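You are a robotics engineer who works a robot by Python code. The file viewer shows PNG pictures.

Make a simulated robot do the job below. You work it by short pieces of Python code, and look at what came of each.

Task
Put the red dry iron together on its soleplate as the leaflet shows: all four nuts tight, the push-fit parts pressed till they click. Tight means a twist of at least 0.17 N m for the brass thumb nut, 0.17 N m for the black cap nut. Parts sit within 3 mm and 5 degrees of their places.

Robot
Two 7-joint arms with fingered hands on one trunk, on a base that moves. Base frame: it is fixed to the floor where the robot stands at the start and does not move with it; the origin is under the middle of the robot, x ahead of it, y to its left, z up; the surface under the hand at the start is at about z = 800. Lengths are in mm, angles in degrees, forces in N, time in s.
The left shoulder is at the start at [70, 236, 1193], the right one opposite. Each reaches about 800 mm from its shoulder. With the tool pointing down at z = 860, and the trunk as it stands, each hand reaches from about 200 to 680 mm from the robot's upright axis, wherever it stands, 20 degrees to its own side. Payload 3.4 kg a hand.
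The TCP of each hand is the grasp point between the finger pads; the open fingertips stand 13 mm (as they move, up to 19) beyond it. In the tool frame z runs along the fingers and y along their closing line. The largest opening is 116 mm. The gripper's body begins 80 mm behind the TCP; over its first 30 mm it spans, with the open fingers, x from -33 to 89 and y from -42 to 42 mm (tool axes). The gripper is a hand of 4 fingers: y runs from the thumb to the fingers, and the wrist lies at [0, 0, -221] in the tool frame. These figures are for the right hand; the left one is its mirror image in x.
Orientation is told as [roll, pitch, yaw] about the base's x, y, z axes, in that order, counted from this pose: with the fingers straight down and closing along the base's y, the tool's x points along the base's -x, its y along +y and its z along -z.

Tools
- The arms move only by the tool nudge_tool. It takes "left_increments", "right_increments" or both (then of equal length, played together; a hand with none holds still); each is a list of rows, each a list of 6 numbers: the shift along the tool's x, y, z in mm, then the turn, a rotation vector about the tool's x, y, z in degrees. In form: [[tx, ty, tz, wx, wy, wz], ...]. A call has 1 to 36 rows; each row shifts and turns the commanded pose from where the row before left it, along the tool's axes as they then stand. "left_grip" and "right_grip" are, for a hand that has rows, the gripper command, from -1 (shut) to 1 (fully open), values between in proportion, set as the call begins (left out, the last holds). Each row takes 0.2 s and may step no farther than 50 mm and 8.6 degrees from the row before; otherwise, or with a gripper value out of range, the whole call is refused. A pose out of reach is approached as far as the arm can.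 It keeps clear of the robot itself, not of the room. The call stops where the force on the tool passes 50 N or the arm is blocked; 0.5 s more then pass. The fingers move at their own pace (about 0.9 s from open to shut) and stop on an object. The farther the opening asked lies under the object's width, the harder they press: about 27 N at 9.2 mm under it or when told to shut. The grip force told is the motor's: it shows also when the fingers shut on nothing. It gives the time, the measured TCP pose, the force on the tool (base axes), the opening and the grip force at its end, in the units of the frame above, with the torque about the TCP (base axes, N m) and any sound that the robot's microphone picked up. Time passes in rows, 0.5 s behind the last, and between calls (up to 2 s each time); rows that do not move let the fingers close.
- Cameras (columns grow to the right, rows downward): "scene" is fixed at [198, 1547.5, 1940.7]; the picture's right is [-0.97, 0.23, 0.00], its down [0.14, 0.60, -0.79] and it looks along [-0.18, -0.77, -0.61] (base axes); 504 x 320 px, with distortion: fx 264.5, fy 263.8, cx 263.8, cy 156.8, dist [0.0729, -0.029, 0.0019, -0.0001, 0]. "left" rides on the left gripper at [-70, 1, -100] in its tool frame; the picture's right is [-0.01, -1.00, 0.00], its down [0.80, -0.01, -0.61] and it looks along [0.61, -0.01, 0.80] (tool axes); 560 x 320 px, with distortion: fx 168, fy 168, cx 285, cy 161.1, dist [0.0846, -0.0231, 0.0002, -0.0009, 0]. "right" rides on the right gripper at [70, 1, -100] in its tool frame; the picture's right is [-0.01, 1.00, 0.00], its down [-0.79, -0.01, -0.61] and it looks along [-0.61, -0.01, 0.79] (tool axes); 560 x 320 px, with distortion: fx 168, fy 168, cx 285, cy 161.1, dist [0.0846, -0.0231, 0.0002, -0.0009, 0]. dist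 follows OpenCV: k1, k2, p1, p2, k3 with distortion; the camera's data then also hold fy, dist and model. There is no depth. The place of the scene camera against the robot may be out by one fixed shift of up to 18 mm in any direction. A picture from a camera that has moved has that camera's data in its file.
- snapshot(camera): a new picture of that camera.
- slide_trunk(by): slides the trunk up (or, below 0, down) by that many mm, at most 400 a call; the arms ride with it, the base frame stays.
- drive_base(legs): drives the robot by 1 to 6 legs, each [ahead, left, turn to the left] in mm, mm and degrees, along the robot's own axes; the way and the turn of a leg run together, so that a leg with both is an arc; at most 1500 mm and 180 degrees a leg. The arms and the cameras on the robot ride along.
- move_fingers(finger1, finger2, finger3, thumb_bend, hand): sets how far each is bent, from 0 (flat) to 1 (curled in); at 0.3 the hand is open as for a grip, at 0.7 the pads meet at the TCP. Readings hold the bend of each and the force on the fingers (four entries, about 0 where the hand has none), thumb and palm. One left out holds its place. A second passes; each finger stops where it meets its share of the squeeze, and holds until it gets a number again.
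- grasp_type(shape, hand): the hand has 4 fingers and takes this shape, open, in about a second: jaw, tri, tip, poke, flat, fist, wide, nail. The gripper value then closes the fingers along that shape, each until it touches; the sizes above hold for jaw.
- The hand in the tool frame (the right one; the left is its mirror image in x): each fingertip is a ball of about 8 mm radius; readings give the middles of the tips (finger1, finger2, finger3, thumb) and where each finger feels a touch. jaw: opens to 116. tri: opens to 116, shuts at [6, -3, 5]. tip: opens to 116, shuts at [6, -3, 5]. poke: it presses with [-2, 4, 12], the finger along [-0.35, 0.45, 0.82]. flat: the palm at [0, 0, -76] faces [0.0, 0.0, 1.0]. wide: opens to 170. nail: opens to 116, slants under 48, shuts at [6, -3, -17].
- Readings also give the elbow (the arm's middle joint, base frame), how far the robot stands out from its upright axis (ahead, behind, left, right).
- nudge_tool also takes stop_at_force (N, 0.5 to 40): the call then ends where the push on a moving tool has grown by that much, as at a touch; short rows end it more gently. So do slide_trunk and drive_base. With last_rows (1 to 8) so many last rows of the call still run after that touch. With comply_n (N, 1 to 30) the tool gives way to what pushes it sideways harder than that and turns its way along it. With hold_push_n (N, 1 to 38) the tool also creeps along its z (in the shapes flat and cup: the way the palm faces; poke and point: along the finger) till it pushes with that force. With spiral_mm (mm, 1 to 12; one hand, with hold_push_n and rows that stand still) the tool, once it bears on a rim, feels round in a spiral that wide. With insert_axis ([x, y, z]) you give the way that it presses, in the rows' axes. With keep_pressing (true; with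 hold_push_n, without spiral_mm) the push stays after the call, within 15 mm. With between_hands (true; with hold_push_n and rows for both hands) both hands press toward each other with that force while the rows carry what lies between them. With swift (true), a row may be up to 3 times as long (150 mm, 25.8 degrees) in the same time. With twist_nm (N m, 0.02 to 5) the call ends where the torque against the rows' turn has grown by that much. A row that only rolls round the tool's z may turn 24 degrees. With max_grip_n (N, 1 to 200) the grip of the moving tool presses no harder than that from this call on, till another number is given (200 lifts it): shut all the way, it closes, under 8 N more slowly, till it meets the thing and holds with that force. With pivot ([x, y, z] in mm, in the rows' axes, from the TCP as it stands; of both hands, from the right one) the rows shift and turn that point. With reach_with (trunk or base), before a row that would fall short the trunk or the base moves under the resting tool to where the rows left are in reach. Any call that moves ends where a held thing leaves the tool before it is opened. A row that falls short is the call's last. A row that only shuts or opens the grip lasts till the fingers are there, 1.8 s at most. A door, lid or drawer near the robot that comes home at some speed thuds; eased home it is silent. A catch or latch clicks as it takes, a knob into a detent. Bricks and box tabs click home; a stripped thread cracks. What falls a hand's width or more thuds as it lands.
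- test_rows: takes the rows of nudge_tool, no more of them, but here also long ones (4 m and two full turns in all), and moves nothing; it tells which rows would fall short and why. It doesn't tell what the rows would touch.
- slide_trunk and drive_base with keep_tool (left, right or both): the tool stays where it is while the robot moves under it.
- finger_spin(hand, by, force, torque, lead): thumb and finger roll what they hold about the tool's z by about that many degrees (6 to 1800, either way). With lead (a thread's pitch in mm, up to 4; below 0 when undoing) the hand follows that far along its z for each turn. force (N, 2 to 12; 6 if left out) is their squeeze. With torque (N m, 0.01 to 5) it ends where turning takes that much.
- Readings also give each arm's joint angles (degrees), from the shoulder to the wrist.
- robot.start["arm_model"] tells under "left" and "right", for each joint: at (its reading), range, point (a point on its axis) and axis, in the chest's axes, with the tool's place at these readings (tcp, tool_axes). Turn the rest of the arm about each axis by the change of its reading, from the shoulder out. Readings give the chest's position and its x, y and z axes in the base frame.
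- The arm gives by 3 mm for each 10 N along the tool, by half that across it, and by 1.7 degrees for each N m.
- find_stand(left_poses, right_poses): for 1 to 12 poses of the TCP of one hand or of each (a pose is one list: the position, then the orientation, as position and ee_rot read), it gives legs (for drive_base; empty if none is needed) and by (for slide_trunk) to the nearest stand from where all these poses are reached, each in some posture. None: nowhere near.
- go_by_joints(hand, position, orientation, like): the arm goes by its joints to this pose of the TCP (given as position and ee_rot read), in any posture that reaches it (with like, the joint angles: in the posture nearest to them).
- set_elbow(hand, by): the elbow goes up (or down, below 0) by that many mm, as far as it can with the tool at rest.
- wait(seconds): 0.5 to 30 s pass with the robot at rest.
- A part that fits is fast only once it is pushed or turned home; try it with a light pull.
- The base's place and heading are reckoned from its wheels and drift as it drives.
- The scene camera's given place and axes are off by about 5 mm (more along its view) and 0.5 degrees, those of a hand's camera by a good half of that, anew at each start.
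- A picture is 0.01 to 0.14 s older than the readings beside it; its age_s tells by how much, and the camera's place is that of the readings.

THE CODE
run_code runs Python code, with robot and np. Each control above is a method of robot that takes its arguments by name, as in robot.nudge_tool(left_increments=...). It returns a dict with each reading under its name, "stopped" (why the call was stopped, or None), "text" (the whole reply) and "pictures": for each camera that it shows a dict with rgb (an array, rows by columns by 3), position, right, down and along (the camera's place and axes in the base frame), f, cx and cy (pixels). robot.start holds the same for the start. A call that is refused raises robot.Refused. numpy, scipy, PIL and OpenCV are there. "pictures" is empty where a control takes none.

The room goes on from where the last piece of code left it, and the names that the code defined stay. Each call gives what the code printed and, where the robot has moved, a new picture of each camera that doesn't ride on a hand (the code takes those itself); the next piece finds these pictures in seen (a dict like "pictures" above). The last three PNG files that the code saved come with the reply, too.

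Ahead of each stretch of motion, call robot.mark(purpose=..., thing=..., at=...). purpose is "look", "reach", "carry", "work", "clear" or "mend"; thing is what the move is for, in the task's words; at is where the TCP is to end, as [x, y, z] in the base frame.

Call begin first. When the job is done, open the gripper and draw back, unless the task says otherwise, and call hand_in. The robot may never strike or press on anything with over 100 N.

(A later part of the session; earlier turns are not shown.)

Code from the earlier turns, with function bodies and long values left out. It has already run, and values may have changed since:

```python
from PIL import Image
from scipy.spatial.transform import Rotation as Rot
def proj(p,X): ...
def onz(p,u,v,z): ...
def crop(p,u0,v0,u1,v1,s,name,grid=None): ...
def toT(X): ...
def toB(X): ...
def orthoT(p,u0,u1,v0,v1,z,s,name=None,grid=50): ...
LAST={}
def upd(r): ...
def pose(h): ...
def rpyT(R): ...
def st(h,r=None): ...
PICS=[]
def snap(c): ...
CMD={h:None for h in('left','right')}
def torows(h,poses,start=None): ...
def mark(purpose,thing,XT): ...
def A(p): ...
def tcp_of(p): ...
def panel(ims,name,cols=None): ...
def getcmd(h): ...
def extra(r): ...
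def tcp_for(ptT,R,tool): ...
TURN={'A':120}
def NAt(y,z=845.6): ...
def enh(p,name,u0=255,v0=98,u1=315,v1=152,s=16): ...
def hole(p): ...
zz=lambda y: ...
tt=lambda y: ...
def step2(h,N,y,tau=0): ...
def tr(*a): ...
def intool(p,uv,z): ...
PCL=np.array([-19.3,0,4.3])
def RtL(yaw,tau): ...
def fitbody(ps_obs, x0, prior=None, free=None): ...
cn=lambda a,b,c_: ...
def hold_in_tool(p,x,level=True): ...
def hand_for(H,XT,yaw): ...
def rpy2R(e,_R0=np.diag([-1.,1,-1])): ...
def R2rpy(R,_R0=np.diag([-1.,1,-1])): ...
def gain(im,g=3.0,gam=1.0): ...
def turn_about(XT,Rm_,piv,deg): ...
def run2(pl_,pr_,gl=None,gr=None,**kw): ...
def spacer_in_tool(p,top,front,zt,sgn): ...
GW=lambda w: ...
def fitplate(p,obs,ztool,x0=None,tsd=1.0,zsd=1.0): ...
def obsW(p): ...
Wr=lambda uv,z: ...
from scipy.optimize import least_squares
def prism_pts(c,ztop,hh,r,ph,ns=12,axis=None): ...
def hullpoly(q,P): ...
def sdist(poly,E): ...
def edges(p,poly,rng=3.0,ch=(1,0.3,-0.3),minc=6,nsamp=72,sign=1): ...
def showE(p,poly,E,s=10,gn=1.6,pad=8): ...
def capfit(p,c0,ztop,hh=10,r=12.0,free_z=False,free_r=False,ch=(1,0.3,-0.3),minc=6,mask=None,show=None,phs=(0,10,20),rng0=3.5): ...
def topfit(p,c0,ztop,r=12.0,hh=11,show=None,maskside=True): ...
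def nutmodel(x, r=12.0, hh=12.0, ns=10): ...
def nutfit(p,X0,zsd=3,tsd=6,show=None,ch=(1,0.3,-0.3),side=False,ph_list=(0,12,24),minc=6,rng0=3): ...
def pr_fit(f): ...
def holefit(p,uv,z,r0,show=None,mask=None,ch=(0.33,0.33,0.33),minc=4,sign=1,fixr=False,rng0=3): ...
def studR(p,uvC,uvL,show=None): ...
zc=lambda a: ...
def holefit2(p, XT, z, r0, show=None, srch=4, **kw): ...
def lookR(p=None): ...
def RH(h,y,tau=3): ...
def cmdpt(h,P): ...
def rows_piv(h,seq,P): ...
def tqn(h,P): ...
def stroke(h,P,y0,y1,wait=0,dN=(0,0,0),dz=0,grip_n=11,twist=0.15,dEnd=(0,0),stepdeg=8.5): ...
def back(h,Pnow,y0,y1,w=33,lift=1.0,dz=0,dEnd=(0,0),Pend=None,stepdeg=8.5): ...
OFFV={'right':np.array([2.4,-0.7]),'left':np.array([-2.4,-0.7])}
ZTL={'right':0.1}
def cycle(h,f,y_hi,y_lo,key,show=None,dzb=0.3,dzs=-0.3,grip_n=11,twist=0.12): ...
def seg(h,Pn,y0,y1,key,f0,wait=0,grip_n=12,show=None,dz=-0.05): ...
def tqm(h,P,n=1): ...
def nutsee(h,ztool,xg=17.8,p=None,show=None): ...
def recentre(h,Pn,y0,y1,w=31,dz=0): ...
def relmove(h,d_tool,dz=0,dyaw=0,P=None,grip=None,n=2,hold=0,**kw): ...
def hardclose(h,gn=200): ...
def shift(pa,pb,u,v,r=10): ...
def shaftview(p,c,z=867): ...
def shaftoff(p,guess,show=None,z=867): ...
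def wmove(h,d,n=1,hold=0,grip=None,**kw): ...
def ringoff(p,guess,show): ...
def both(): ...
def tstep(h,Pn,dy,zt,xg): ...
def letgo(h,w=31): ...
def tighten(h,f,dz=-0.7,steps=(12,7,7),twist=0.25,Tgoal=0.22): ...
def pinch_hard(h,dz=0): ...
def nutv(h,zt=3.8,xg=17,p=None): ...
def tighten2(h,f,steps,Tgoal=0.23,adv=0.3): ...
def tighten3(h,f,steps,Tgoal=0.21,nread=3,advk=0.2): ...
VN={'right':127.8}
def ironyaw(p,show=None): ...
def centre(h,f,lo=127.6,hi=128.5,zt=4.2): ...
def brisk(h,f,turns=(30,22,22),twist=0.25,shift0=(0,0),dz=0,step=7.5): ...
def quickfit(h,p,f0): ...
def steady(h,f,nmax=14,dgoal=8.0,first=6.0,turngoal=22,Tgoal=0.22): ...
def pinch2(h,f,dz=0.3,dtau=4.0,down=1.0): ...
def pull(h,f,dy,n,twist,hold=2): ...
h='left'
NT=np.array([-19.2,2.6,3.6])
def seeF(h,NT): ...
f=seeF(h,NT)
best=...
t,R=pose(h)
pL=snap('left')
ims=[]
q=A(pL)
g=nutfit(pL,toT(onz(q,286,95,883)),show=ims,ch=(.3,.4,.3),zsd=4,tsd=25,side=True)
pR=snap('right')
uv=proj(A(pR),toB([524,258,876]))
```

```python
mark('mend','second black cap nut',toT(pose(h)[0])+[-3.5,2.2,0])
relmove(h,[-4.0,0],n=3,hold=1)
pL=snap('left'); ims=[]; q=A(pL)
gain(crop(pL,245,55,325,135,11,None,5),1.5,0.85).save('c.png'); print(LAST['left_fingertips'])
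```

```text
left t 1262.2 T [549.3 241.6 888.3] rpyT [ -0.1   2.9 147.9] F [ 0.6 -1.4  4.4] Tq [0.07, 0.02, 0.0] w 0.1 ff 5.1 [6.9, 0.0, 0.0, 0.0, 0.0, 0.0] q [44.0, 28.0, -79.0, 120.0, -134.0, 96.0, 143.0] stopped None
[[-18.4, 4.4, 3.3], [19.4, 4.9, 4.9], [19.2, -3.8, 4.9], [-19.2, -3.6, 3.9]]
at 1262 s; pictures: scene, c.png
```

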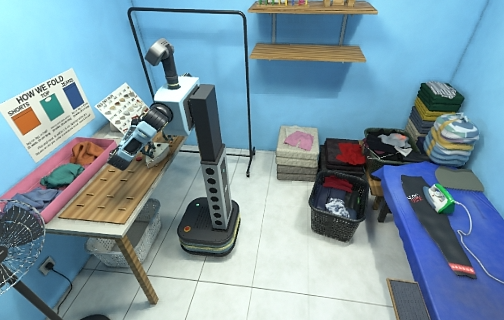

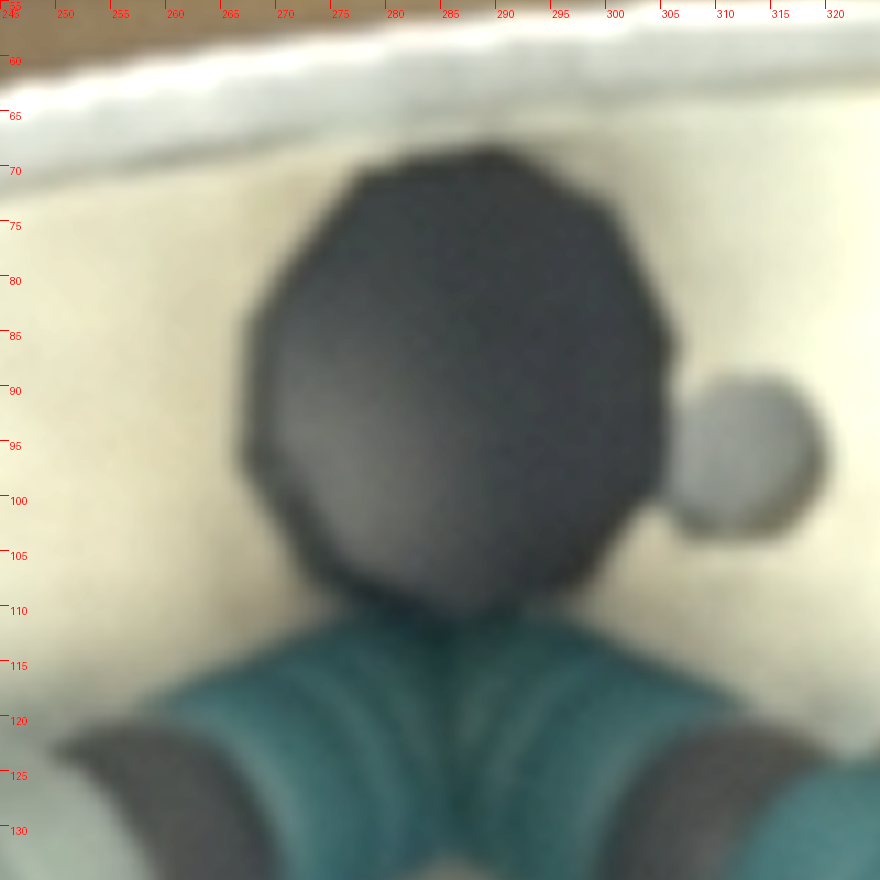

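```python
def nutsil(p,X0,tilts,show=None):
    # silhouette-only fit with free tilt
    q=A(p); out=[]
    def verts(x):
        Rm=Rot.from_rotvec(np.radians([x[3],x[4],0])).as_matrix(); a=np.radians(x[5]+36*np.arange(10)); top=np.c_[12*np.cos(a),12*np.sin(a),np.zeros(10)]
        return np.r_[top,top-[0,0,12]]@Rm.T+x[:3]
    for tl in tilts:
        for ph in (0,12,24):
            x=np.r_[X0,tl,ph].astype(float)
            for it in range(4):
                E,W=edges(p,hullpoly(q,verts(x)),rng=3 if it<2 else 1.6,ch=(.3,.4,.3),minc=12,nsamp=90)
                x=least_squares(lambda x:np.r_[sdist(hullpoly(q,verts(x)),E),0.002*x[3:5]],x,loss='cauchy',f_scale=0.25).x
            c=np.mean(np.log1p((sdist(hullpoly(q,verts(x)),E)/0.25)**2)); out.append((c,x,len(E),E))
    out.sort(key=lambda o:o[0])
    for c,x,n,E in out[:6]: print(round(c,3),np.round(x,1),n,'zmin',verts(x)[:,2].min().round(1))
    if show is not None:
        c,x,n,E=out[0]; im=showE(p,hullpoly(q,verts(x)),E); show.append(im); show.append(showE(p,proj(q,toB(verts(x)[:10])),E))
    return out[0][1],verts(out[0][1])
ims=[]
x,Vn=nutsil(pL,toT(onz(q,287,89.5,882)),[(0,0),(-10,-15),(-15,-25),(0,-25)],ims); panel(ims,'P.png')
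t,R=pose(h); print([toT(t+R@np.array(x)) for x in LAST['left_fingertips']]); print(Vn.round(1)[10:])
orthoT(q,490,560,220,310,867,10,'P2.png',10)
```

```text
Traceback (most recent call last):
  File "code437", line 20, in <module>
    x,Vn=nutsil(pL,toT(onz(q,287,89.5,882)),[(0,0),(-10,-15),(-15,-25),(0,-25)],ims); panel(ims,'P.png')
         ~~~~~~^^^^^^^^^^^^^^^^^^^^^^^^^^^^^^^^^^^^^^^^^^^^^^^^^^^^^^^^^^^^^^^^^^^^^
  File "code437", line 12, in nutsil
    x=least_squares(lambda x:np.r_[sdist(hullpoly(q,verts(x)),E),0.002*x[3:5]],x,loss='cauchy',f_scale=0.25).x
      ~~~~~~~~~~~~~^^^^^^^^^^^^^^^^^^^^^^^^^^^^^^^^^^^^^^^^^^^^^^^^^^^^^^^^^^^^^^^^^^^^^^^^^^^^^^^^^^^^^^^^^
  File "code437", line 12, in <lambda>
    x=least_squares(lambda x:np.r_[sdist(hullpoly(q,verts(x)),E),0.002*x[3:5]],x,loss='cauchy',f_scale=0.25).x
                                         ~~~~~~~~^^^^^^^^^^^^
  File "code318", line 8, in hullpoly
    w=proj(q,toB(P)); H=ConvexHull(w); return w[H.vertices]
                        ~~~~~~~~~~^^^
ValueError: Points cannot contain NaN
at 1262 s; pictures: none, as the robot has not moved
```

```python
def nutsil(p,X0,tilts,show=None):
    q=A(p); out=[]
    def verts(x):
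        Rm=Rot.from_rotvec(np.radians([x[3],x[4],0])).as_matrix(); a=np.radians(x[5]+36*np.arange(10)); top=np.c_[12*np.cos(a),12*np.sin(a),np.zeros(10)]
        return np.r_[top,top-[0,0,12]]@Rm.T+x[:3]
    for tl in tilts:
        for ph in (0,12,24):
            x=np.r_[X0,tl,ph].astype(float); lo=np.r_[X0-8,-50,-50,-40]; hi=np.r_[X0+8,50,50,70]
            try:
                for it in range(4):
                    E,W=edges(p,hullpoly(q,verts(x)),rng=3 if it<2 else 1.6,ch=(.3,.4,.3),minc=8,nsamp=90)
                    x=least_squares(lambda x:np.r_[sdist(hullpoly(q,verts(x)),E),0.002*x[3:5]],x,loss='cauchy',f_scale=0.25,bounds=(lo,hi)).x
            except Exception as e: continue
            c=np.mean(np.log1p((sdist(hullpoly(q,verts(x)),E)/0.25)**2))
            if len(E)>55: out.append((c,x,len(E),E))
    out.sort(key=lambda o:o[0])
    for c,x,n,E in out[:8]: print(round(c,3),np.round(x,1),n,'zmin',verts(x)[:,2].min().round(1))
    if show is not None:
        c,x,n,E=out[0]; im=showE(p,hullpoly(q,verts(x)),E); show.append(im); show.append(showE(p,proj(q,toB(verts(x)[:10])),E))
    return out[0][1],verts(out[0][1])
ims=[]
x,Vn=nutsil(pL,toT(onz(q,287,89.5,882)),[(0,0),(-10,-15),(-15,-25),(0,-25)],ims); panel(ims,'P.png')
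t,R=pose(h); print([toT(t+R@np.array(x)) for x in LAST['left_fingertips']]); print(Vn.round(1)[10:])
orthoT(q,490,560,220,310,867,10,'P2.png',10)
```

```text
0.21 [517.8 265.  882.  -25.3 -15.7  -2.9] 77 zmin 865.9
0.211 [517.8 265.  882.  -25.3 -15.7  -3.1] 77 zmin 865.9
0.214 [517.7 265.  882.  -25.3 -15.8  33. ] 77 zmin 865.9
0.65 [517.9 263.3 884.5   1.9  -8.2  -2.7] 76 zmin 871.0
0.694 [516.4 264.7 885.6 -18.  -25.4  -0.3] 69 zmin 869.1
0.761 [516.8 264.1 886.2  -1.4 -13.8   0.3] 71 zmin 871.7
0.825 [516.8 264.4 886.3 -11.   -9.9  -0.8] 74 zmin 871.7
0.829 [516.8 264.5 886.4 -11.3 -10.   34.9] 74 zmin 871.8
[array([531.6, 247.6, 884.1]), array([563.3, 227.1, 884.4]), array([567.8, 234.5, 884.4]), array([535.2, 254.8, 883.4])]
[[532.4 260.1 875. ]
 [531.  266.5 871.4]
 [525.7 270.3 868. ]
 [518.6 270.2 865.9]
 [512.3 266.2 866. ]
 [509.4 259.8 868.2]
 [510.8 253.4 871.7]
 [516.1 249.6 875.2]
 [523.2 249.7 877.3]
 [529.4 253.7 877.2]]
at 1262 s; pictures: P.png, P2.png
```

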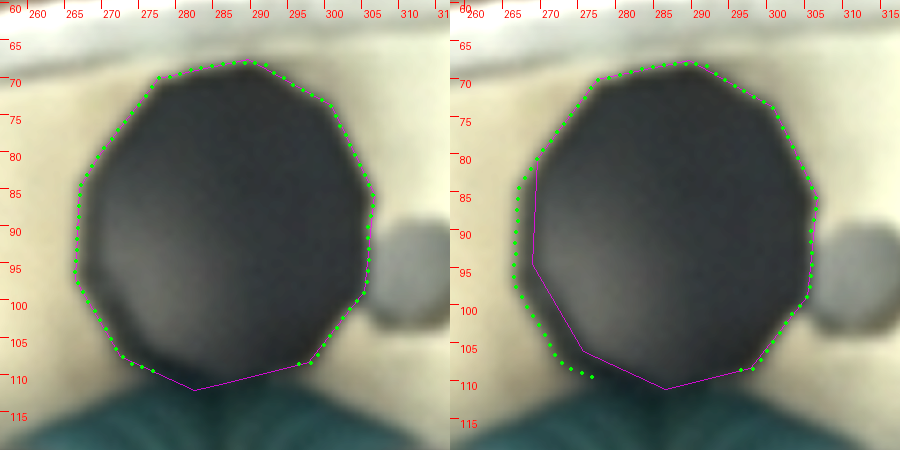

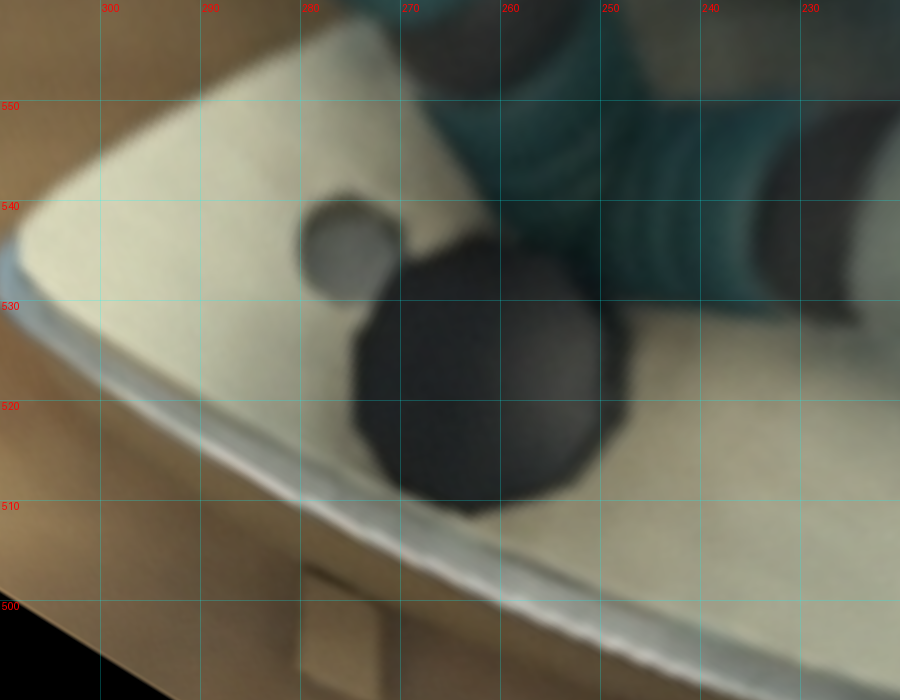

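```python
mark('mend','second black cap nut',toT(pose(h)[0]))
letgo(h,34)
pL=snap('left'); q=A(pL); ims=[]
gain(crop(pL,245,55,325,135,11,None,5),1.5,0.85).save('c.png'); print(LAST['left_fingertips'])
orthoT(q,490,560,220,310,867,10,'P2.png',10)
```

```text
left t 1264.0 T [549.1 242.  888. ] rpyT [ -0.1   2.9 147.9] F [-0.1  0.4  0.4] Tq [-0.02, 0.02, -0.01] w 32.5 ff 0.0 [0.1, 0.1, 0.0, 0.1, 0.1, 0.1] q [44.0, 28.0, -80.0, 120.0, -134.0, 96.0, 143.0] stopped None
[[-18.5, 24.8, 5.2], [18.3, 24.3, 4.8], [19.6, -23.4, 5.4], [-19.1, -24.6, 4.8]]
at 1264 s; pictures: scene, c.png, P2.png
```

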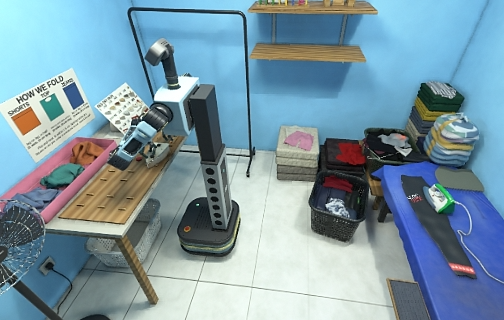

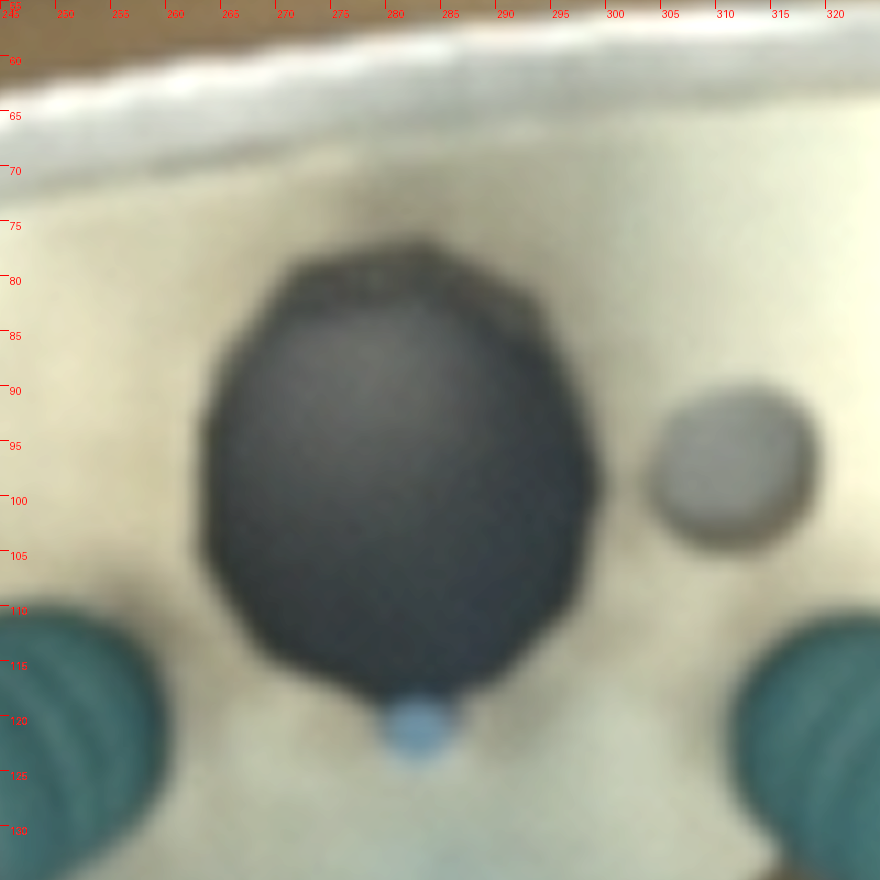

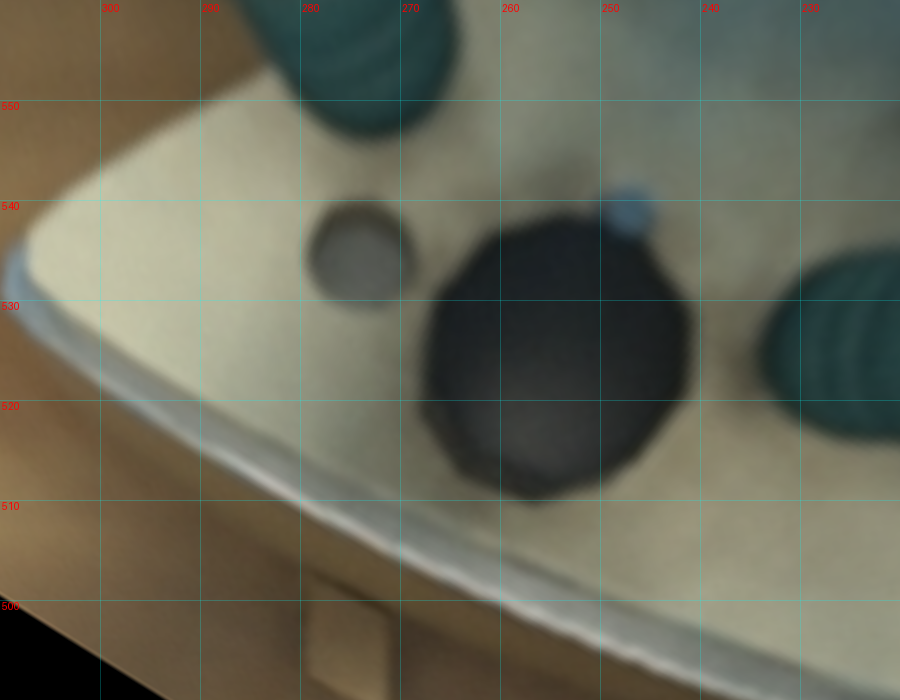

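```python
ims=[]
g=nutfit(pL,toT(onz(q,281,101,879)),show=ims,ch=(.3,.4,.3),zsd=3,tsd=4,side=True); pr_fit(g); print(g['n'],(g['x'][5]-147.9+18)%36-18)
Hf=holefit2(pL,[534.5,274],867,5.6,ims); print(Hf)
print([toT(onz(q,282.9,121.2,z)) for z in (874,876,878)])
panel(ims,'P.png'); print(cmdpt(h,PCL))
```

```text
top [521.6, 256.5, 879.7] tilt [0.4, 1.0] ph 33.3 bottom [521.4, 256.6, 867.7] | tool top [-30.0, 4.0, 7.2] bot [-30.8, 4.0, 19.2] 0.017
108 -6.610238243717305
[534.4 273.9   5.5]
[array([535.7, 249.1, 874. ]), array([534.9, 249.6, 876. ]), array([534. , 250.2, 878. ])]
[532.6 254.4 879.9]
at 1264 s; pictures: scene, P.png
```

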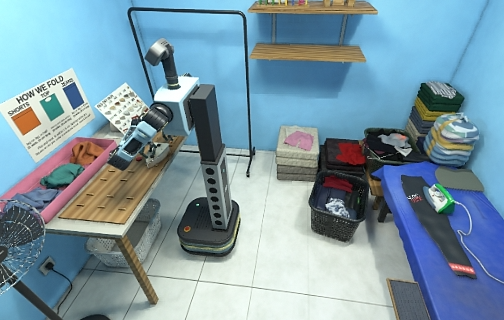

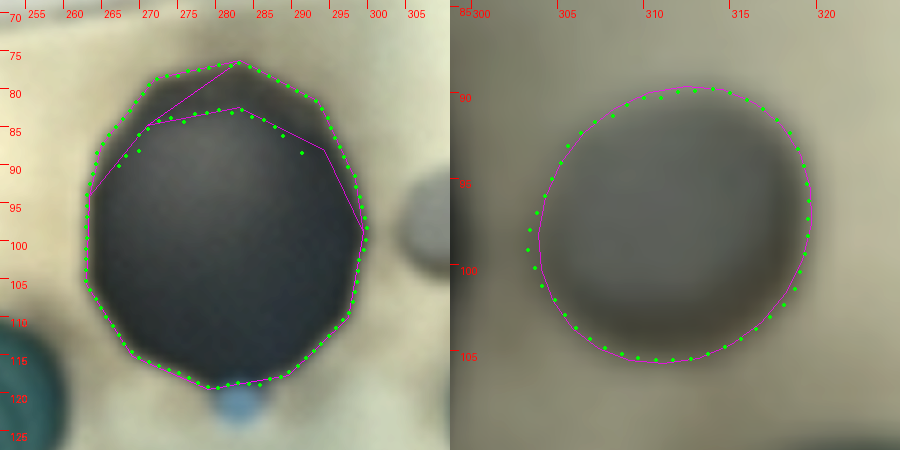

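```python
mark('mend','second black cap nut',[536.5,245,882.5])
pc,Rc=getcmd(h); P=np.array([-19.2,0,4.3]); N0_=pc+Rc@P; poses=[]
for fx,fy,dz,dy in ((0.25,0.6,0,0.25),(0.6,1,-0.8,0.55),(0.9,1,-1.8,0.85),(1,1,-2.8,1),(1,1,-3.6,1),(1,1,-4.2,1)):
    d=Rc@np.array([-12.4*fx,3.0*fy,0]); d[2]=dz; Rn_=Rot.from_euler('z',-5*dy,degrees=True).as_matrix()@Rc; poses.append((N0_+d-Rn_@P,Rn_))
r=upd(robot.nudge_tool(left_increments=torows(h,poses,start=(pc,Rc)),stop_at_force=2.5)); CMD[h]=None; st(h); extra(r)
ims=[]; f=nutsee(h,2.5,xg=17.2,show=ims); print(proj(A(f['p']),toB(f['x'][:3])),f['x'][:3],cmdpt(h,PCL)); ims.append(crop(f['p'],245,80,325,160,5.6,None,5)); panel(ims,'P.png')
```

```text
left t 1266.0 T [535.3 247.1 882.8] rpyT [ -0.3   2.7 142.8] F [-0.3 -0.4  3.6] Tq [0.05, 0.06, 0.0] w 33.6 ff 0.1 [0.2, 0.0, 0.0, 0.0, 0.4, 0.1] q [44.0, 29.0, -81.0, 122.0, -135.0, 96.0, 140.0] stopped stopped in row 6 (left hand): the force on the tool changed by as much as was asked; the commanded pose now lies on the row's line, as far along as the tool got
   nut tool [-16.4, 0.7, 5.1] tilt [-0.2, -0.6] phase 33.8 rel 34.8 0.012 74
[285.7 123.8] [523.9 256.3 877.3] [520.8 258.  876.7]
at 1267 s; pictures: scene, P.png
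```

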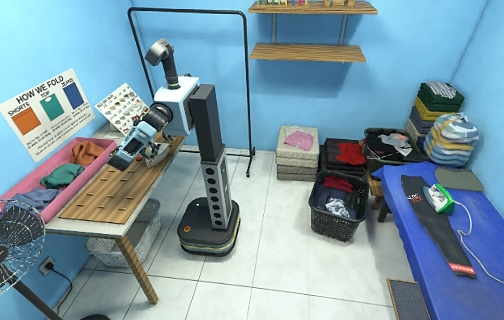

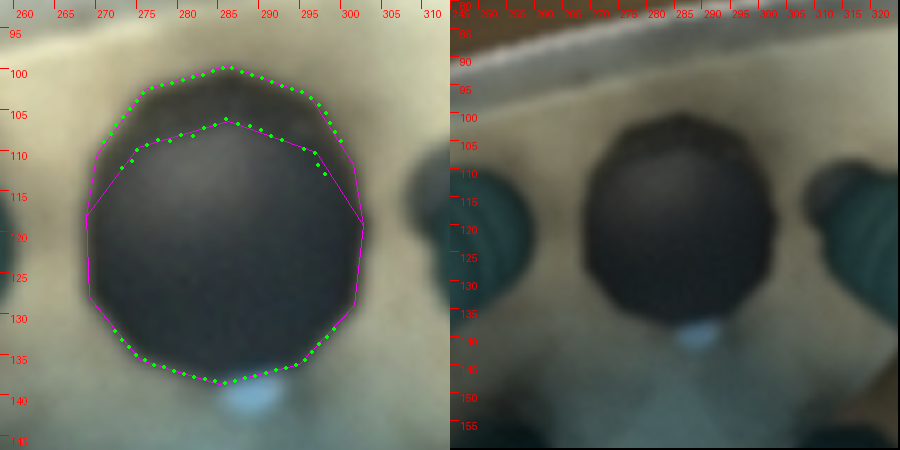

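```python
r=upd(robot.nudge_tool(left_increments=[[0]*6]*4,left_grip=-1,max_grip_n=11)); CMD[h]=None; st(h); extra(r)
ims=[]; f=nutsee(h,2.8,xg=17.2,show=ims); print(proj(A(f['p']),toB(f['x'][:3])),f['x'][:3],LAST['left_fingertips']); ims.append(crop(f['p'],245,80,325,160,5.6,None,5))
Hf=holefit2(f['p'],[501,160],867,4.3,ims); print(Hf); panel(ims,'P.png')
```

```text
left t 1270.2 T [535.3 247.1 882.6] rpyT [ -0.2   2.7 142.8] F [-0.5  1.2  0.9] Tq [0.02, 0.03, 0.03] w 14.6 ff 7.8 [1.1, 0.0, 0.0, 0.0, 0.1, 0.0] q [44.0, 29.0, -81.0, 122.0, -135.0, 96.0, 140.0] stopped None
   nut tool [-15.5, 1.1, 5.0] tilt [0.9, -0.9] phase 31.3 rel 32.2 0.02 75
[285.2 125. ] [524.4 255.5 877.2] [[-19.1, 20.5, 4.6], [18.6, 7.1, 5.2], [19.5, -5.5, 5.1], [-18.7, -20.0, 3.6]]
[500.4 165.2   6.4]
at 1270 s; pictures: scene, P.png
```

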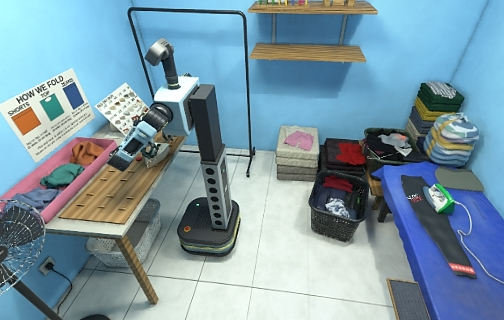

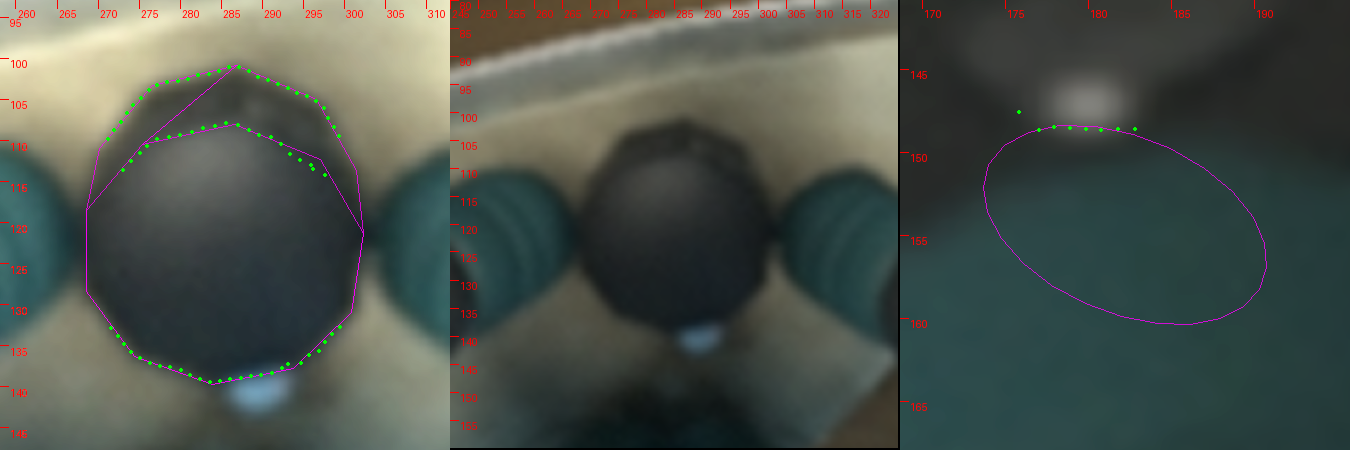

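```python
r=wmove(h,[0,0,0.5],n=1,hold=3,grip=-1,max_grip_n=11)
ims=[]; f=nutsee(h,2.8,xg=17.2,show=ims); print(proj(A(f['p']),toB(f['x'][:3])),f['x'][:3],LAST['left_fingertips']); ims.append(crop(f['p'],245,80,325,160,5.6,None,5)); panel(ims,'P.png')
print([ (k,LAST[k]) for k in LAST if k.startswith('left') and ('touch' in k or 'bend' in k or 'finger' in k)])
```

```text
left t 1271.2 T [535.4 247.  882.3] rpyT [ -0.2   2.9 142.9] F [-0.1 -0.5 -0.5] Tq [0.01, -0.03, 0.02] w 14.1 ff 10.5 [8.9, 0.0, 0.0, 0.1, 8.9, 0.1] q [44.0, 29.0, -81.0, 122.0, -135.0, 96.0, 140.0] stopped None
   nut tool [-15.6, 0.6, 3.3] tilt [-0.2, -0.8] phase 25.4 rel 26.4 0.017 69
[285.9 126.1] [524.7 255.9 878.7] [[-18.7, 16.8, 4.6], [18.9, 5.7, 3.7], [19.3, -2.2, 4.3], [-19.0, -17.4, 3.7]]
[('left_finger_force', 10.5), ('left_bend', [0.64, 0.72, 0.72, 0.62]), ('left_finger forces', [8.9, 0.0, 0.0, 0.1, 8.9, 0.1]), ('left_fingertips', [[-18.7, 16.8, 4.6], [18.9, 5.7, 3.7], [19.3, -2.2, 4.3], [-19.0, -17.4, 3.7]]), ('left_touch', [[-19.0, 11.7, 3.1], None, None, [-18.2, -12.3, 2.7]])]
at 1271 s; pictures: scene, P.png
```

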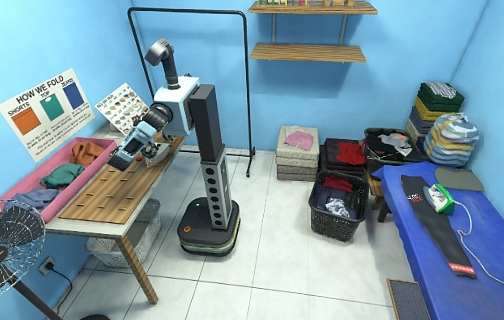

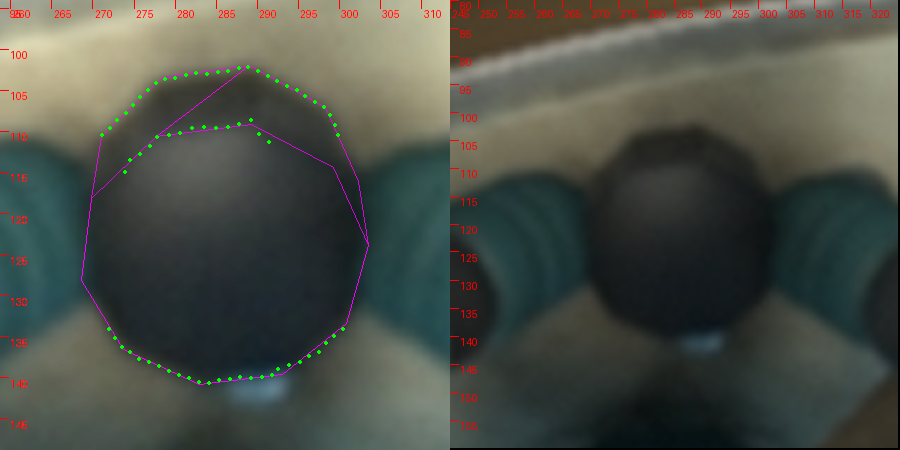

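```python
q=A(f['p']); pprev=PICS[f['p']['id']-1]; print(pprev['cam'])
Sx=toT(onz(A(pprev),288.6,140.2,875.5)); print(Sx, toT(onz(q,288.2,140.4,875.5)))
Nx=toT(onz(q,285.9,126.1,879.3)); print(Nx)
d=Sx[:2]-Nx[:2]; print(d,np.hypot(*d))
mark('mend','second black cap nut',toT(pose(h)[0])+[d[0],d[1],13])
pc,Rc=getcmd(h); dB=toB([d[0],d[1],0])
poses=[(pc+[0,0,5]-dB*0.03,Rc),(pc+[0,0,11]-dB*0.03,Rc),(pc+dB*0.3+[0,0,14],Rc),(pc+dB*0.75+[0,0,14],Rc),(pc+dB+[0,0,13],Rc)]
r=upd(robot.nudge_tool(left_increments=torows(h,poses,start=(pc,Rc)))); CMD[h]=None; st(h); extra(r)
def seeF(h,NT):
    p=snap(h); t,R=tcp_of(p); ims=[]
    f=nutfit(p,toT(t+R@NT),show=ims,ch=(.3,.4,.3),zsd=3,tsd=6); pr_fit(f); print(f['n'],proj(A(p),toB(f['x'][:3])))
    Hf=holefit2(p,[534.8,274.3],867,5.6,ims); S_=Hf[:2]+[0.7,-24.2]; print('holes',Hf,'stud',S_,'err',S_-f['B'][:2],LAST[h+'_fingertips'])
    ims.append(crop(p,245,60,325,150,5,None,10)); panel(ims,'P.png'); f['p']=p; f['stud']=S_; return f
f=seeF(h,np.array([-15.6,0.6,3.5]))
```

```text
left
[536.9 249.6 875.5] [536.8 249.2 875.5]
[524.4 256.1 879.3]
[12.4 -6.5] 14.020987539778613
left t 1272.7 T [550.  239.1 894.3] rpyT [ -0.2   2.6 142.9] F [ 0.4 -0.2 -0.4] Tq [-0.03, 0.02, 0.01] w 14.1 ff 11.0 [9.0, 0.0, 0.0, 0.0, 9.1, 0.1] q [45.0, 27.0, -80.0, 120.0, -132.0, 97.0, 139.0] stopped None
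top [536.8, 250.1, 891.2] tilt [0.4, -1.0] ph 25.6 bottom [537.0, 250.2, 879.2] | tool top [-15.4, 0.7, 3.5] bot [-15.9, 0.5, 15.4] 0.014
71 [285.8 126.1]
holes [536.3 275.    5.5] stud [537.  250.8] err [0.  0.6] [[-18.7, 16.8, 4.6], [18.9, 5.7, 3.7], [19.3, -2.2, 4.3], [-19.0, -17.4, 3.7]]
at 1273 s; pictures: scene, P.png
```

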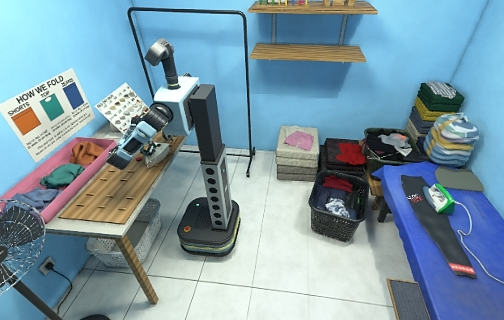

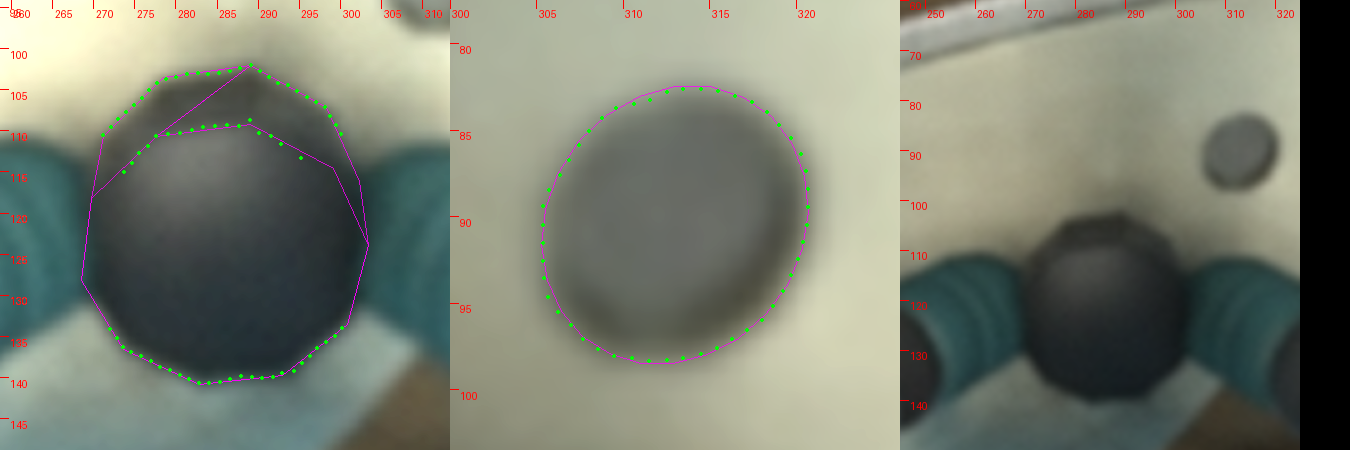

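```python
pc,Rc=getcmd(h); print(toT(pc-pose(h)[0]))
mark('carry','second black cap nut',toT(pose(h)[0])+[0,0.5,-9])
poses=[(pc+toB([0,0.5,-z]),Rc) for z in (2,4,6,8,9.5)]
r=upd(robot.nudge_tool(left_increments=torows(h,poses,start=(pc,Rc)),stop_at_force=2.5)); CMD[h]=None; st(h); extra(r)
f=seeF(h,np.array([-15.6,0.6,3.5])); print(cmdpt(h,PCL))
```

```text
[-1.9  1.4  1.8]
left t 1274.1 T [548.4 239.5 887. ] rpyT [ -0.2   2.6 142.9] F [-0.5  0.9 -0.3] Tq [0.02, -0.0, -0.01] w 13.0 ff 11.0 [7.5, 0.0, 0.1, 0.1, 7.5, 0.1] q [44.0, 27.0, -80.0, 119.0, -134.0, 96.0, 138.0] stopped None
top [535.7, 251.4, 884.6] tilt [-2.0, -3.6] ph 21.2 bottom [536.4, 251.0, 872.6] | tool top [-16.0, 0.3, 1.5] bot [-15.7, 0.2, 13.4] 0.018
75 [286.3 126.7]
holes [535.7 275.7   5.6] stud [536.4 251.5] err [0.  0.5] [[-18.5, 15.2, 2.7], [18.9, 5.7, 3.7], [19.3, -2.2, 4.3], [-18.7, -14.4, 3.3]]
[533.1 252.8 880.9]
at 1274 s; pictures: scene, P.png
```

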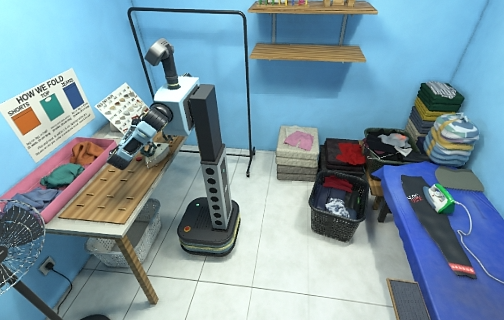

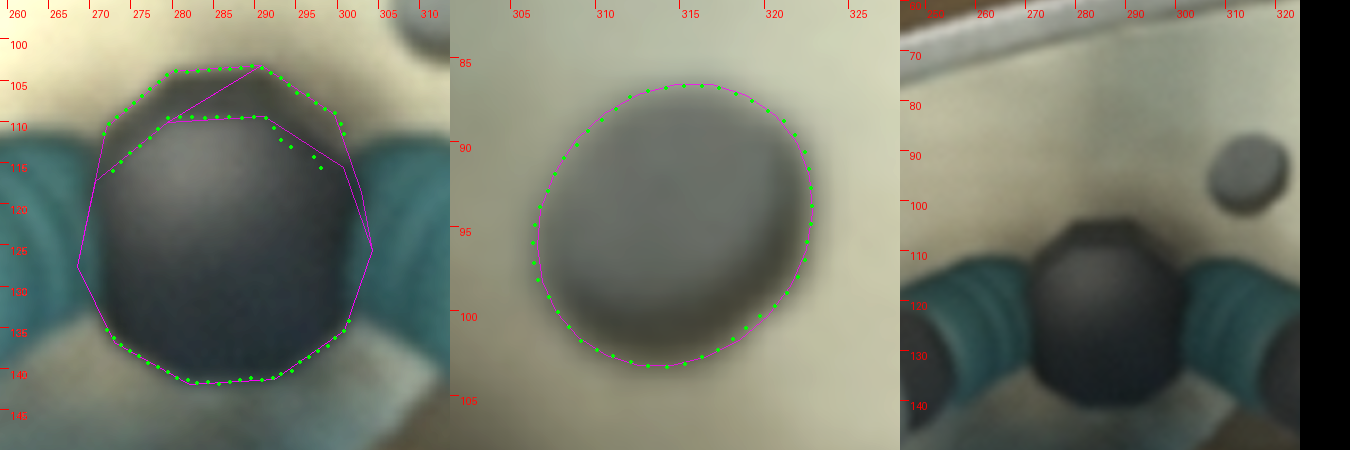

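```python
r=wmove(h,[0,0,-2.8],n=2,stop_at_force=2.0)
f=seeF(h,np.array([-15.9,0.4,2.0])); print(cmdpt(h,PCL))
```

```text
left t 1275.3 T [548.7 240.  884.1] rpyT [ -0.2   2.9 142.9] F [ 0.7 -0.6 -0.8] Tq [-0.03, -0.05, -0.01] w 13.0 ff 11.3 [8.4, 0.0, 0.1, 0.0, 8.3, 0.0] q [44.0, 27.0, -80.0, 119.0, -134.0, 96.0, 138.0] stopped stopped in row 2 (left hand): the force on the tool changed by as much as was asked; the commanded pose now lies on the row's line, as far along as the tool got
top [537.6, 249.6, 881.8] tilt [0.4, -1.5] ph 19.6 bottom [537.9, 249.7, 869.8] | tool top [-15.1, 0.6, 2.1] bot [-15.5, 0.4, 14.1] 0.015
74 [285.9 127.4]
holes [536.5 274.9   5.6] stud [537.2 250.7] err [-0.7  1. ] [[-18.5, 15.2, 2.7], [18.9, 5.7, 3.7], [19.3, -2.2, 4.3], [-18.7, -14.4, 3.3]]
[533.1 252.8 879.4]
at 1275 s; pictures: scene, P.png
```

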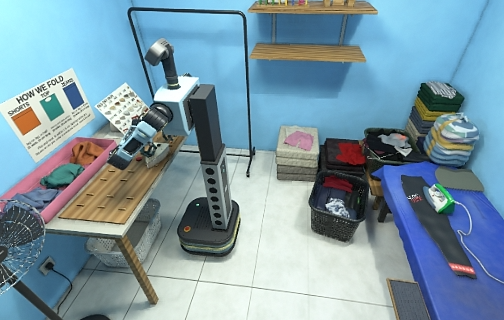

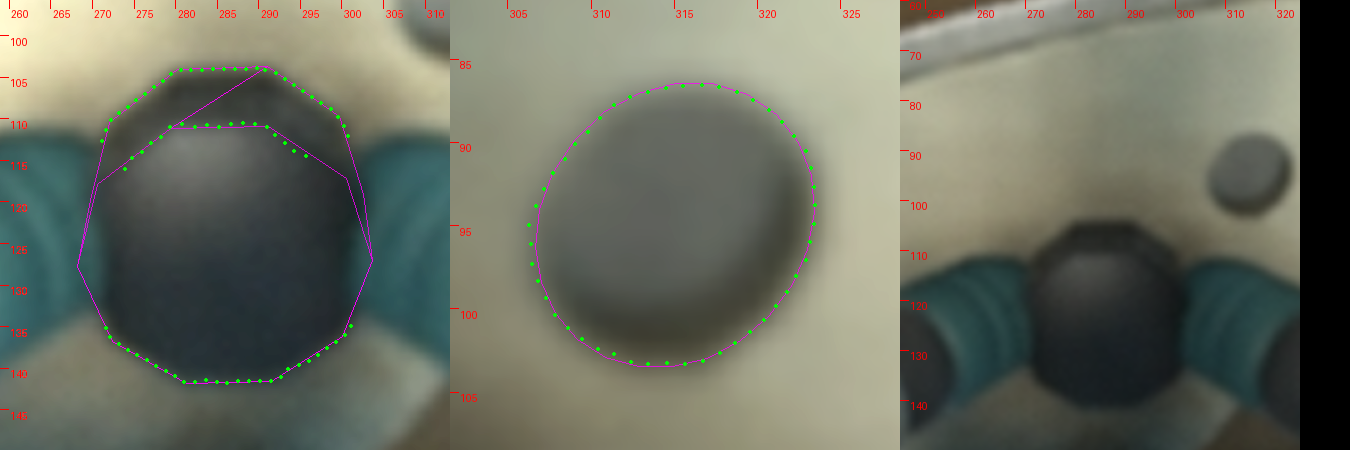

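```python
h='left'; TURN['F']=0; ZTL['left']=2.1; VN['left']=125.3
Pn=np.r_[f['top_tool'][:2]+OFFV[h],4.3]; print(Pn, rpyT(getcmd(h)[1]))
N0_=cmdpt(h,Pn); seq=[(N0_,RH(h,y)) for y in np.linspace(135,-140,34)]
print(robot.test_rows(left_increments=rows_piv(h,seq,Pn))['text'][:300])
mark('work','front black cap nut',tcp_for(N0_,RH(h,-140),Pn))
rel0=(f['x'][5]-142.9)%36
r,tn=stroke(h,Pn,142.9,-140,wait=0,dz=-0.6,grip_n=11,twist=0.12); TURN['F']+=tn
ims=[]; f=nutsee(h,2.3,xg=15.8,show=ims); print(proj(A(f['p']),toB(f['x'][:3])),f['x'][:3],rel0,LAST['left_fingertips']); ims.append(crop(f['p'],245,80,325,160,5.6,None,5)); panel(ims,'P.png')
```

```text
[-16.4  -0.2   4.3] [ -0.    3.  142.9]
every row is in reach
left fingertips at the last pose, as now bent (base frame): [[592.0, 33.0, 880.0], [624.0, 55.0, 882.0], [621.0, 63.0, 881.0], [582.0, 61.0, 880.0]]
STROKE t 1282.7 pivot [535.1 249.7 878.5] yaw -140.0 turned 282.9 F [ 1.   3.6 -1.3] tq 0.034 [7.5, 0.0, 0.0, 0.0, 9.1, 0.0] q [85.0, 23.0, -117.0, 120.0, -112.0, 70.0, -127.0] None
   nut tool [-13.2, -0.0, 3.3] tilt [-0.1, -1.3] phase 23.5 rel 19.5 0.012 64
[286.7 129.2] [537.3 254.3 880.8] 20.701262162742836 [[-18.5, 15.2, 2.7], [18.9, 5.7, 3.7], [19.3, -2.2, 4.3], [-18.7, -14.4, 3.3]]
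at 1283 s; pictures: scene, P.png
```

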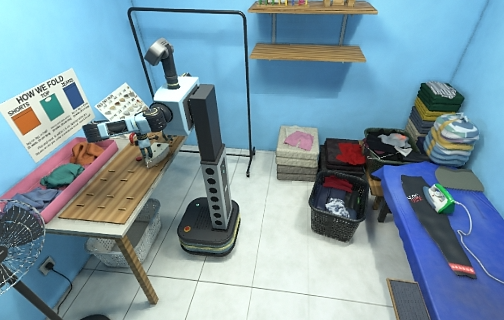

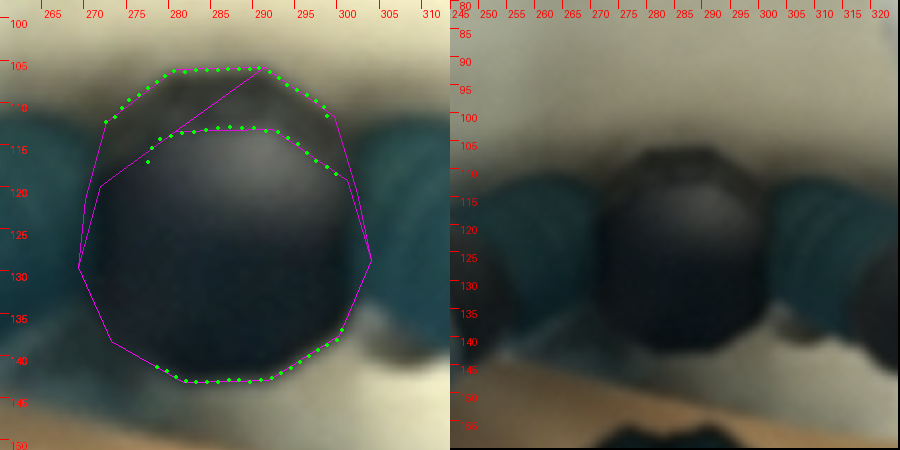

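```python
PendL=np.array([-18.3,0,4.3])
mark('work','front black cap nut',tcp_for(cmdpt(h,Pn),RH(h,148),PendL))
r=back(h,Pn,-140,148,w=33,dz=0.0,Pend=PendL)
ims=[]; f=nutsee(h,2.8,xg=16.8,show=ims); print(proj(A(f['p']),toB(f['x'][:3])),f['x'][:3]); ims.append(crop(f['p'],245,80,325,160,5.6,None,5))
Hf=holefit2(f['p'],[535.8,274.5],867,5.6,ims); print(Hf); panel(ims,'P.png')
```

```text
back t 1290.1 cmd pivot [535.5 250.1 878.8] yaw 148.0 F [-0.6 -0.  -0.1] [0.0, 0.0, 0.1, 0.0, 0.1, 0.0] q [43.0, 26.0, -79.0, 118.0, -135.0, 96.0, 142.0] None
   nut tool [-16.9, -0.3, 2.5] tilt [0.3, -0.8] phase 24.8 rel 20.9 0.013 76
[287.2 124.8] [539.  249.5 880.5]
[537.7 274.6   5.6]
at 1290 s; pictures: scene, P.png
```

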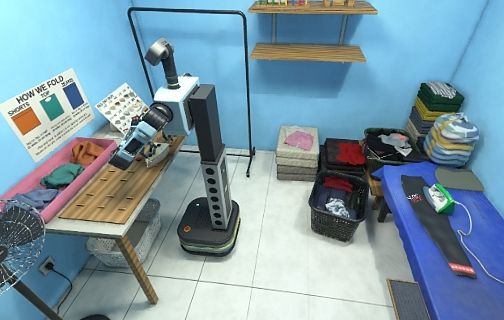

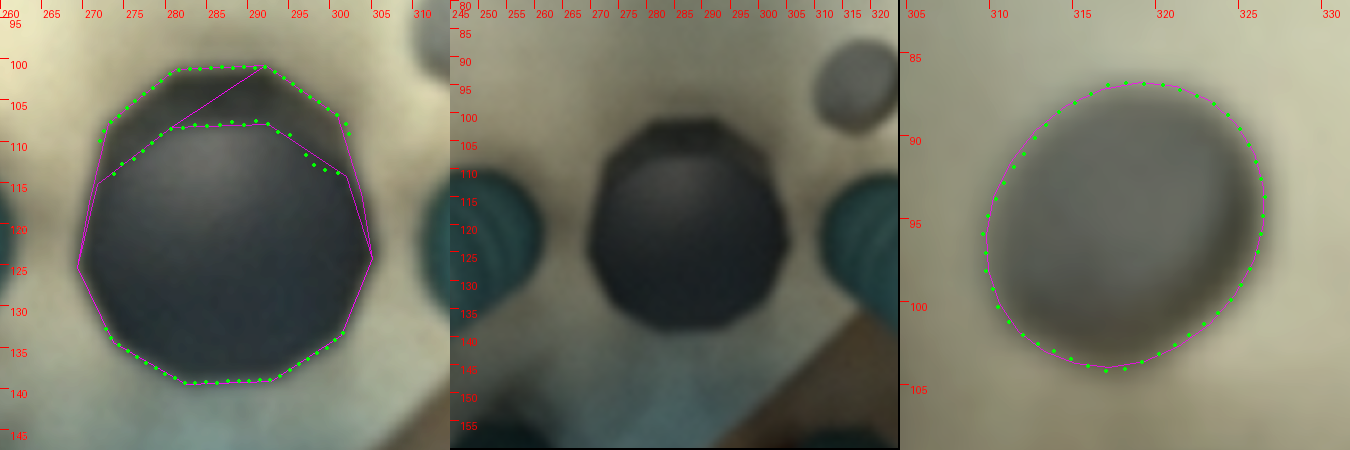

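```python
DE=np.array([1.2,1.5]); ZTL['left']=2.5
def strokeL(f,y_hi,y_lo,dz=-0.3,show=None,grip_n=11,twist=0.12):
    Pn=np.r_[f['top_tool'][:2]+OFFV[h],4.3]; e=Pn[:2]-PendL[:2]; assert np.hypot(*e)<2.6,e
    rel0=(f['x'][5]-f['yaw'])%36
    mark('work','front black cap nut',tcp_for(cmdpt(h,Pn),RH(h,y_lo),Pn))
    r,tn=stroke(h,Pn,y_hi,y_lo,wait=2,dz=dz,grip_n=grip_n,twist=twist,dEnd=DE*(y_hi-y_lo)/288); TURN['F']+=tn; ZTL[h]+=0.55*tn/285+dz
    g=nutsee(h,ZTL[h],xg=16.5,show=show); g['slip']=((g['x'][5]-g['yaw'])-rel0+18)%36-18; g['r']=r; g['tq']=tqn(h,Pn); g['Pn']=Pn; g['y_lo']=y_lo; g['de']=DE*(y_hi-y_lo)/288
    print('   slip',round(g['slip'],1),'total',round(TURN['F']),'px',proj(A(g['p']),toB(g['x'][:3]))); return g
def backL(g,y_hi,dz=0.0,show=None):
    mark('work','front black cap nut',tcp_for(cmdpt(h,g['Pn']),RH(h,y_hi),PendL))
    r=back(h,g['Pn'],g['y_lo'],y_hi,w=33,dz=dz,Pend=PendL,dEnd=-g['de']); assert not r['stopped']; ZTL[h]+=dz
    f=nutsee(h,ZTL[h],xg=16.9,show=show); print('   px',proj(A(f['p']),toB(f['x'][:3]))); return f
ims=[]
g=strokeL(f,148,-125,show=ims)
assert not g['r']['stopped'] and abs(g['slip'])<10
f=backL(g,148,show=ims)
g=strokeL(f,148,-140,show=ims)
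panel(ims,'P.png')
```

```text
STROKE t 1298.4 pivot [536.5 252.4 877.1] yaw -124.99999999999996 turned 273.0 F [-3.8 -2.4 -1. ] tq 0.017 [7.6, 0.0, 0.0, 0.1, 9.4, 0.0] q [84.0, 24.0, -116.0, 119.0, -111.0, 71.0, -114.0] None
   nut tool [-16.2, -2.0, 2.7] tilt [-1.3, -0.3] phase 24.1 rel 5.1 0.014 65
   slip -15.8 total 556 px [289.7 125.7]
Traceback (most recent call last):
  File "code449", line 15, in <module>
    assert not g['r']['stopped'] and abs(g['slip'])<10
           ^^^^^^^^^^^^^^^^^^^^^^^^^^^^^^^^^^^^^^^^^^^
AssertionError
at 1298 s; pictures: scene
```

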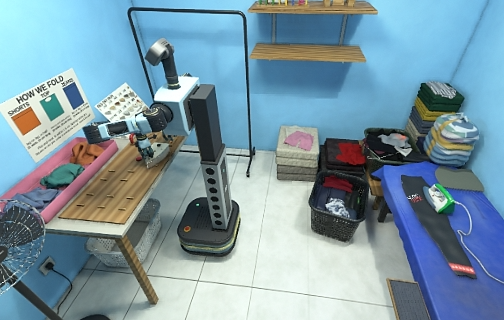

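```python
DE=np.array([0.4,0.8]); ims=[]
f=backL(g,132,show=ims)
g=strokeL(f,132,-140,show=ims)
if not g['r']['stopped'] and abs(g['tq'])<0.06:
    f=backL(g,148,show=ims)
    g=strokeL(f,148,-140,show=ims)
panel(ims,'P.png')
```

```text
back t 1305.1 cmd pivot [536.5 250.5 877.7] yaw 131.79999999999998 F [ 0.3 -0.3 -0.2] [0.2, 0.0, 0.0, 0.0, 0.1, 0.0] q [46.0, 27.0, -82.0, 118.0, -132.0, 94.0, 128.0] None
   nut tool [-15.8, 1.7, 2.6] tilt [-0.2, -1.3] phase 25.0 rel 1.0 0.009 75
   px [284.2 126.2]
STROKE t 1312.5 pivot [533.7 251.4 877.6] yaw -13.200000000000008 turned 145.0 F [-2.1  2.7  3.7] tq -0.058 [9.6, 0.1, 0.1, 0.0, 8.8, 0.0] q [68.0, 27.0, -103.0, 121.0, -116.0, 82.0, -6.0] stopped in row 20 (left hand): the torque grew by the amount asked; the commanded pose is now the measured one
   nut tool [-14.1, 1.6, 3.9] tilt [-1.0, 0.2] phase 14.5 rel 27.6 0.01 34
   slip -9.4 total 701 px [284.4 127.7]
at 1313 s; pictures: scene, P.png
```

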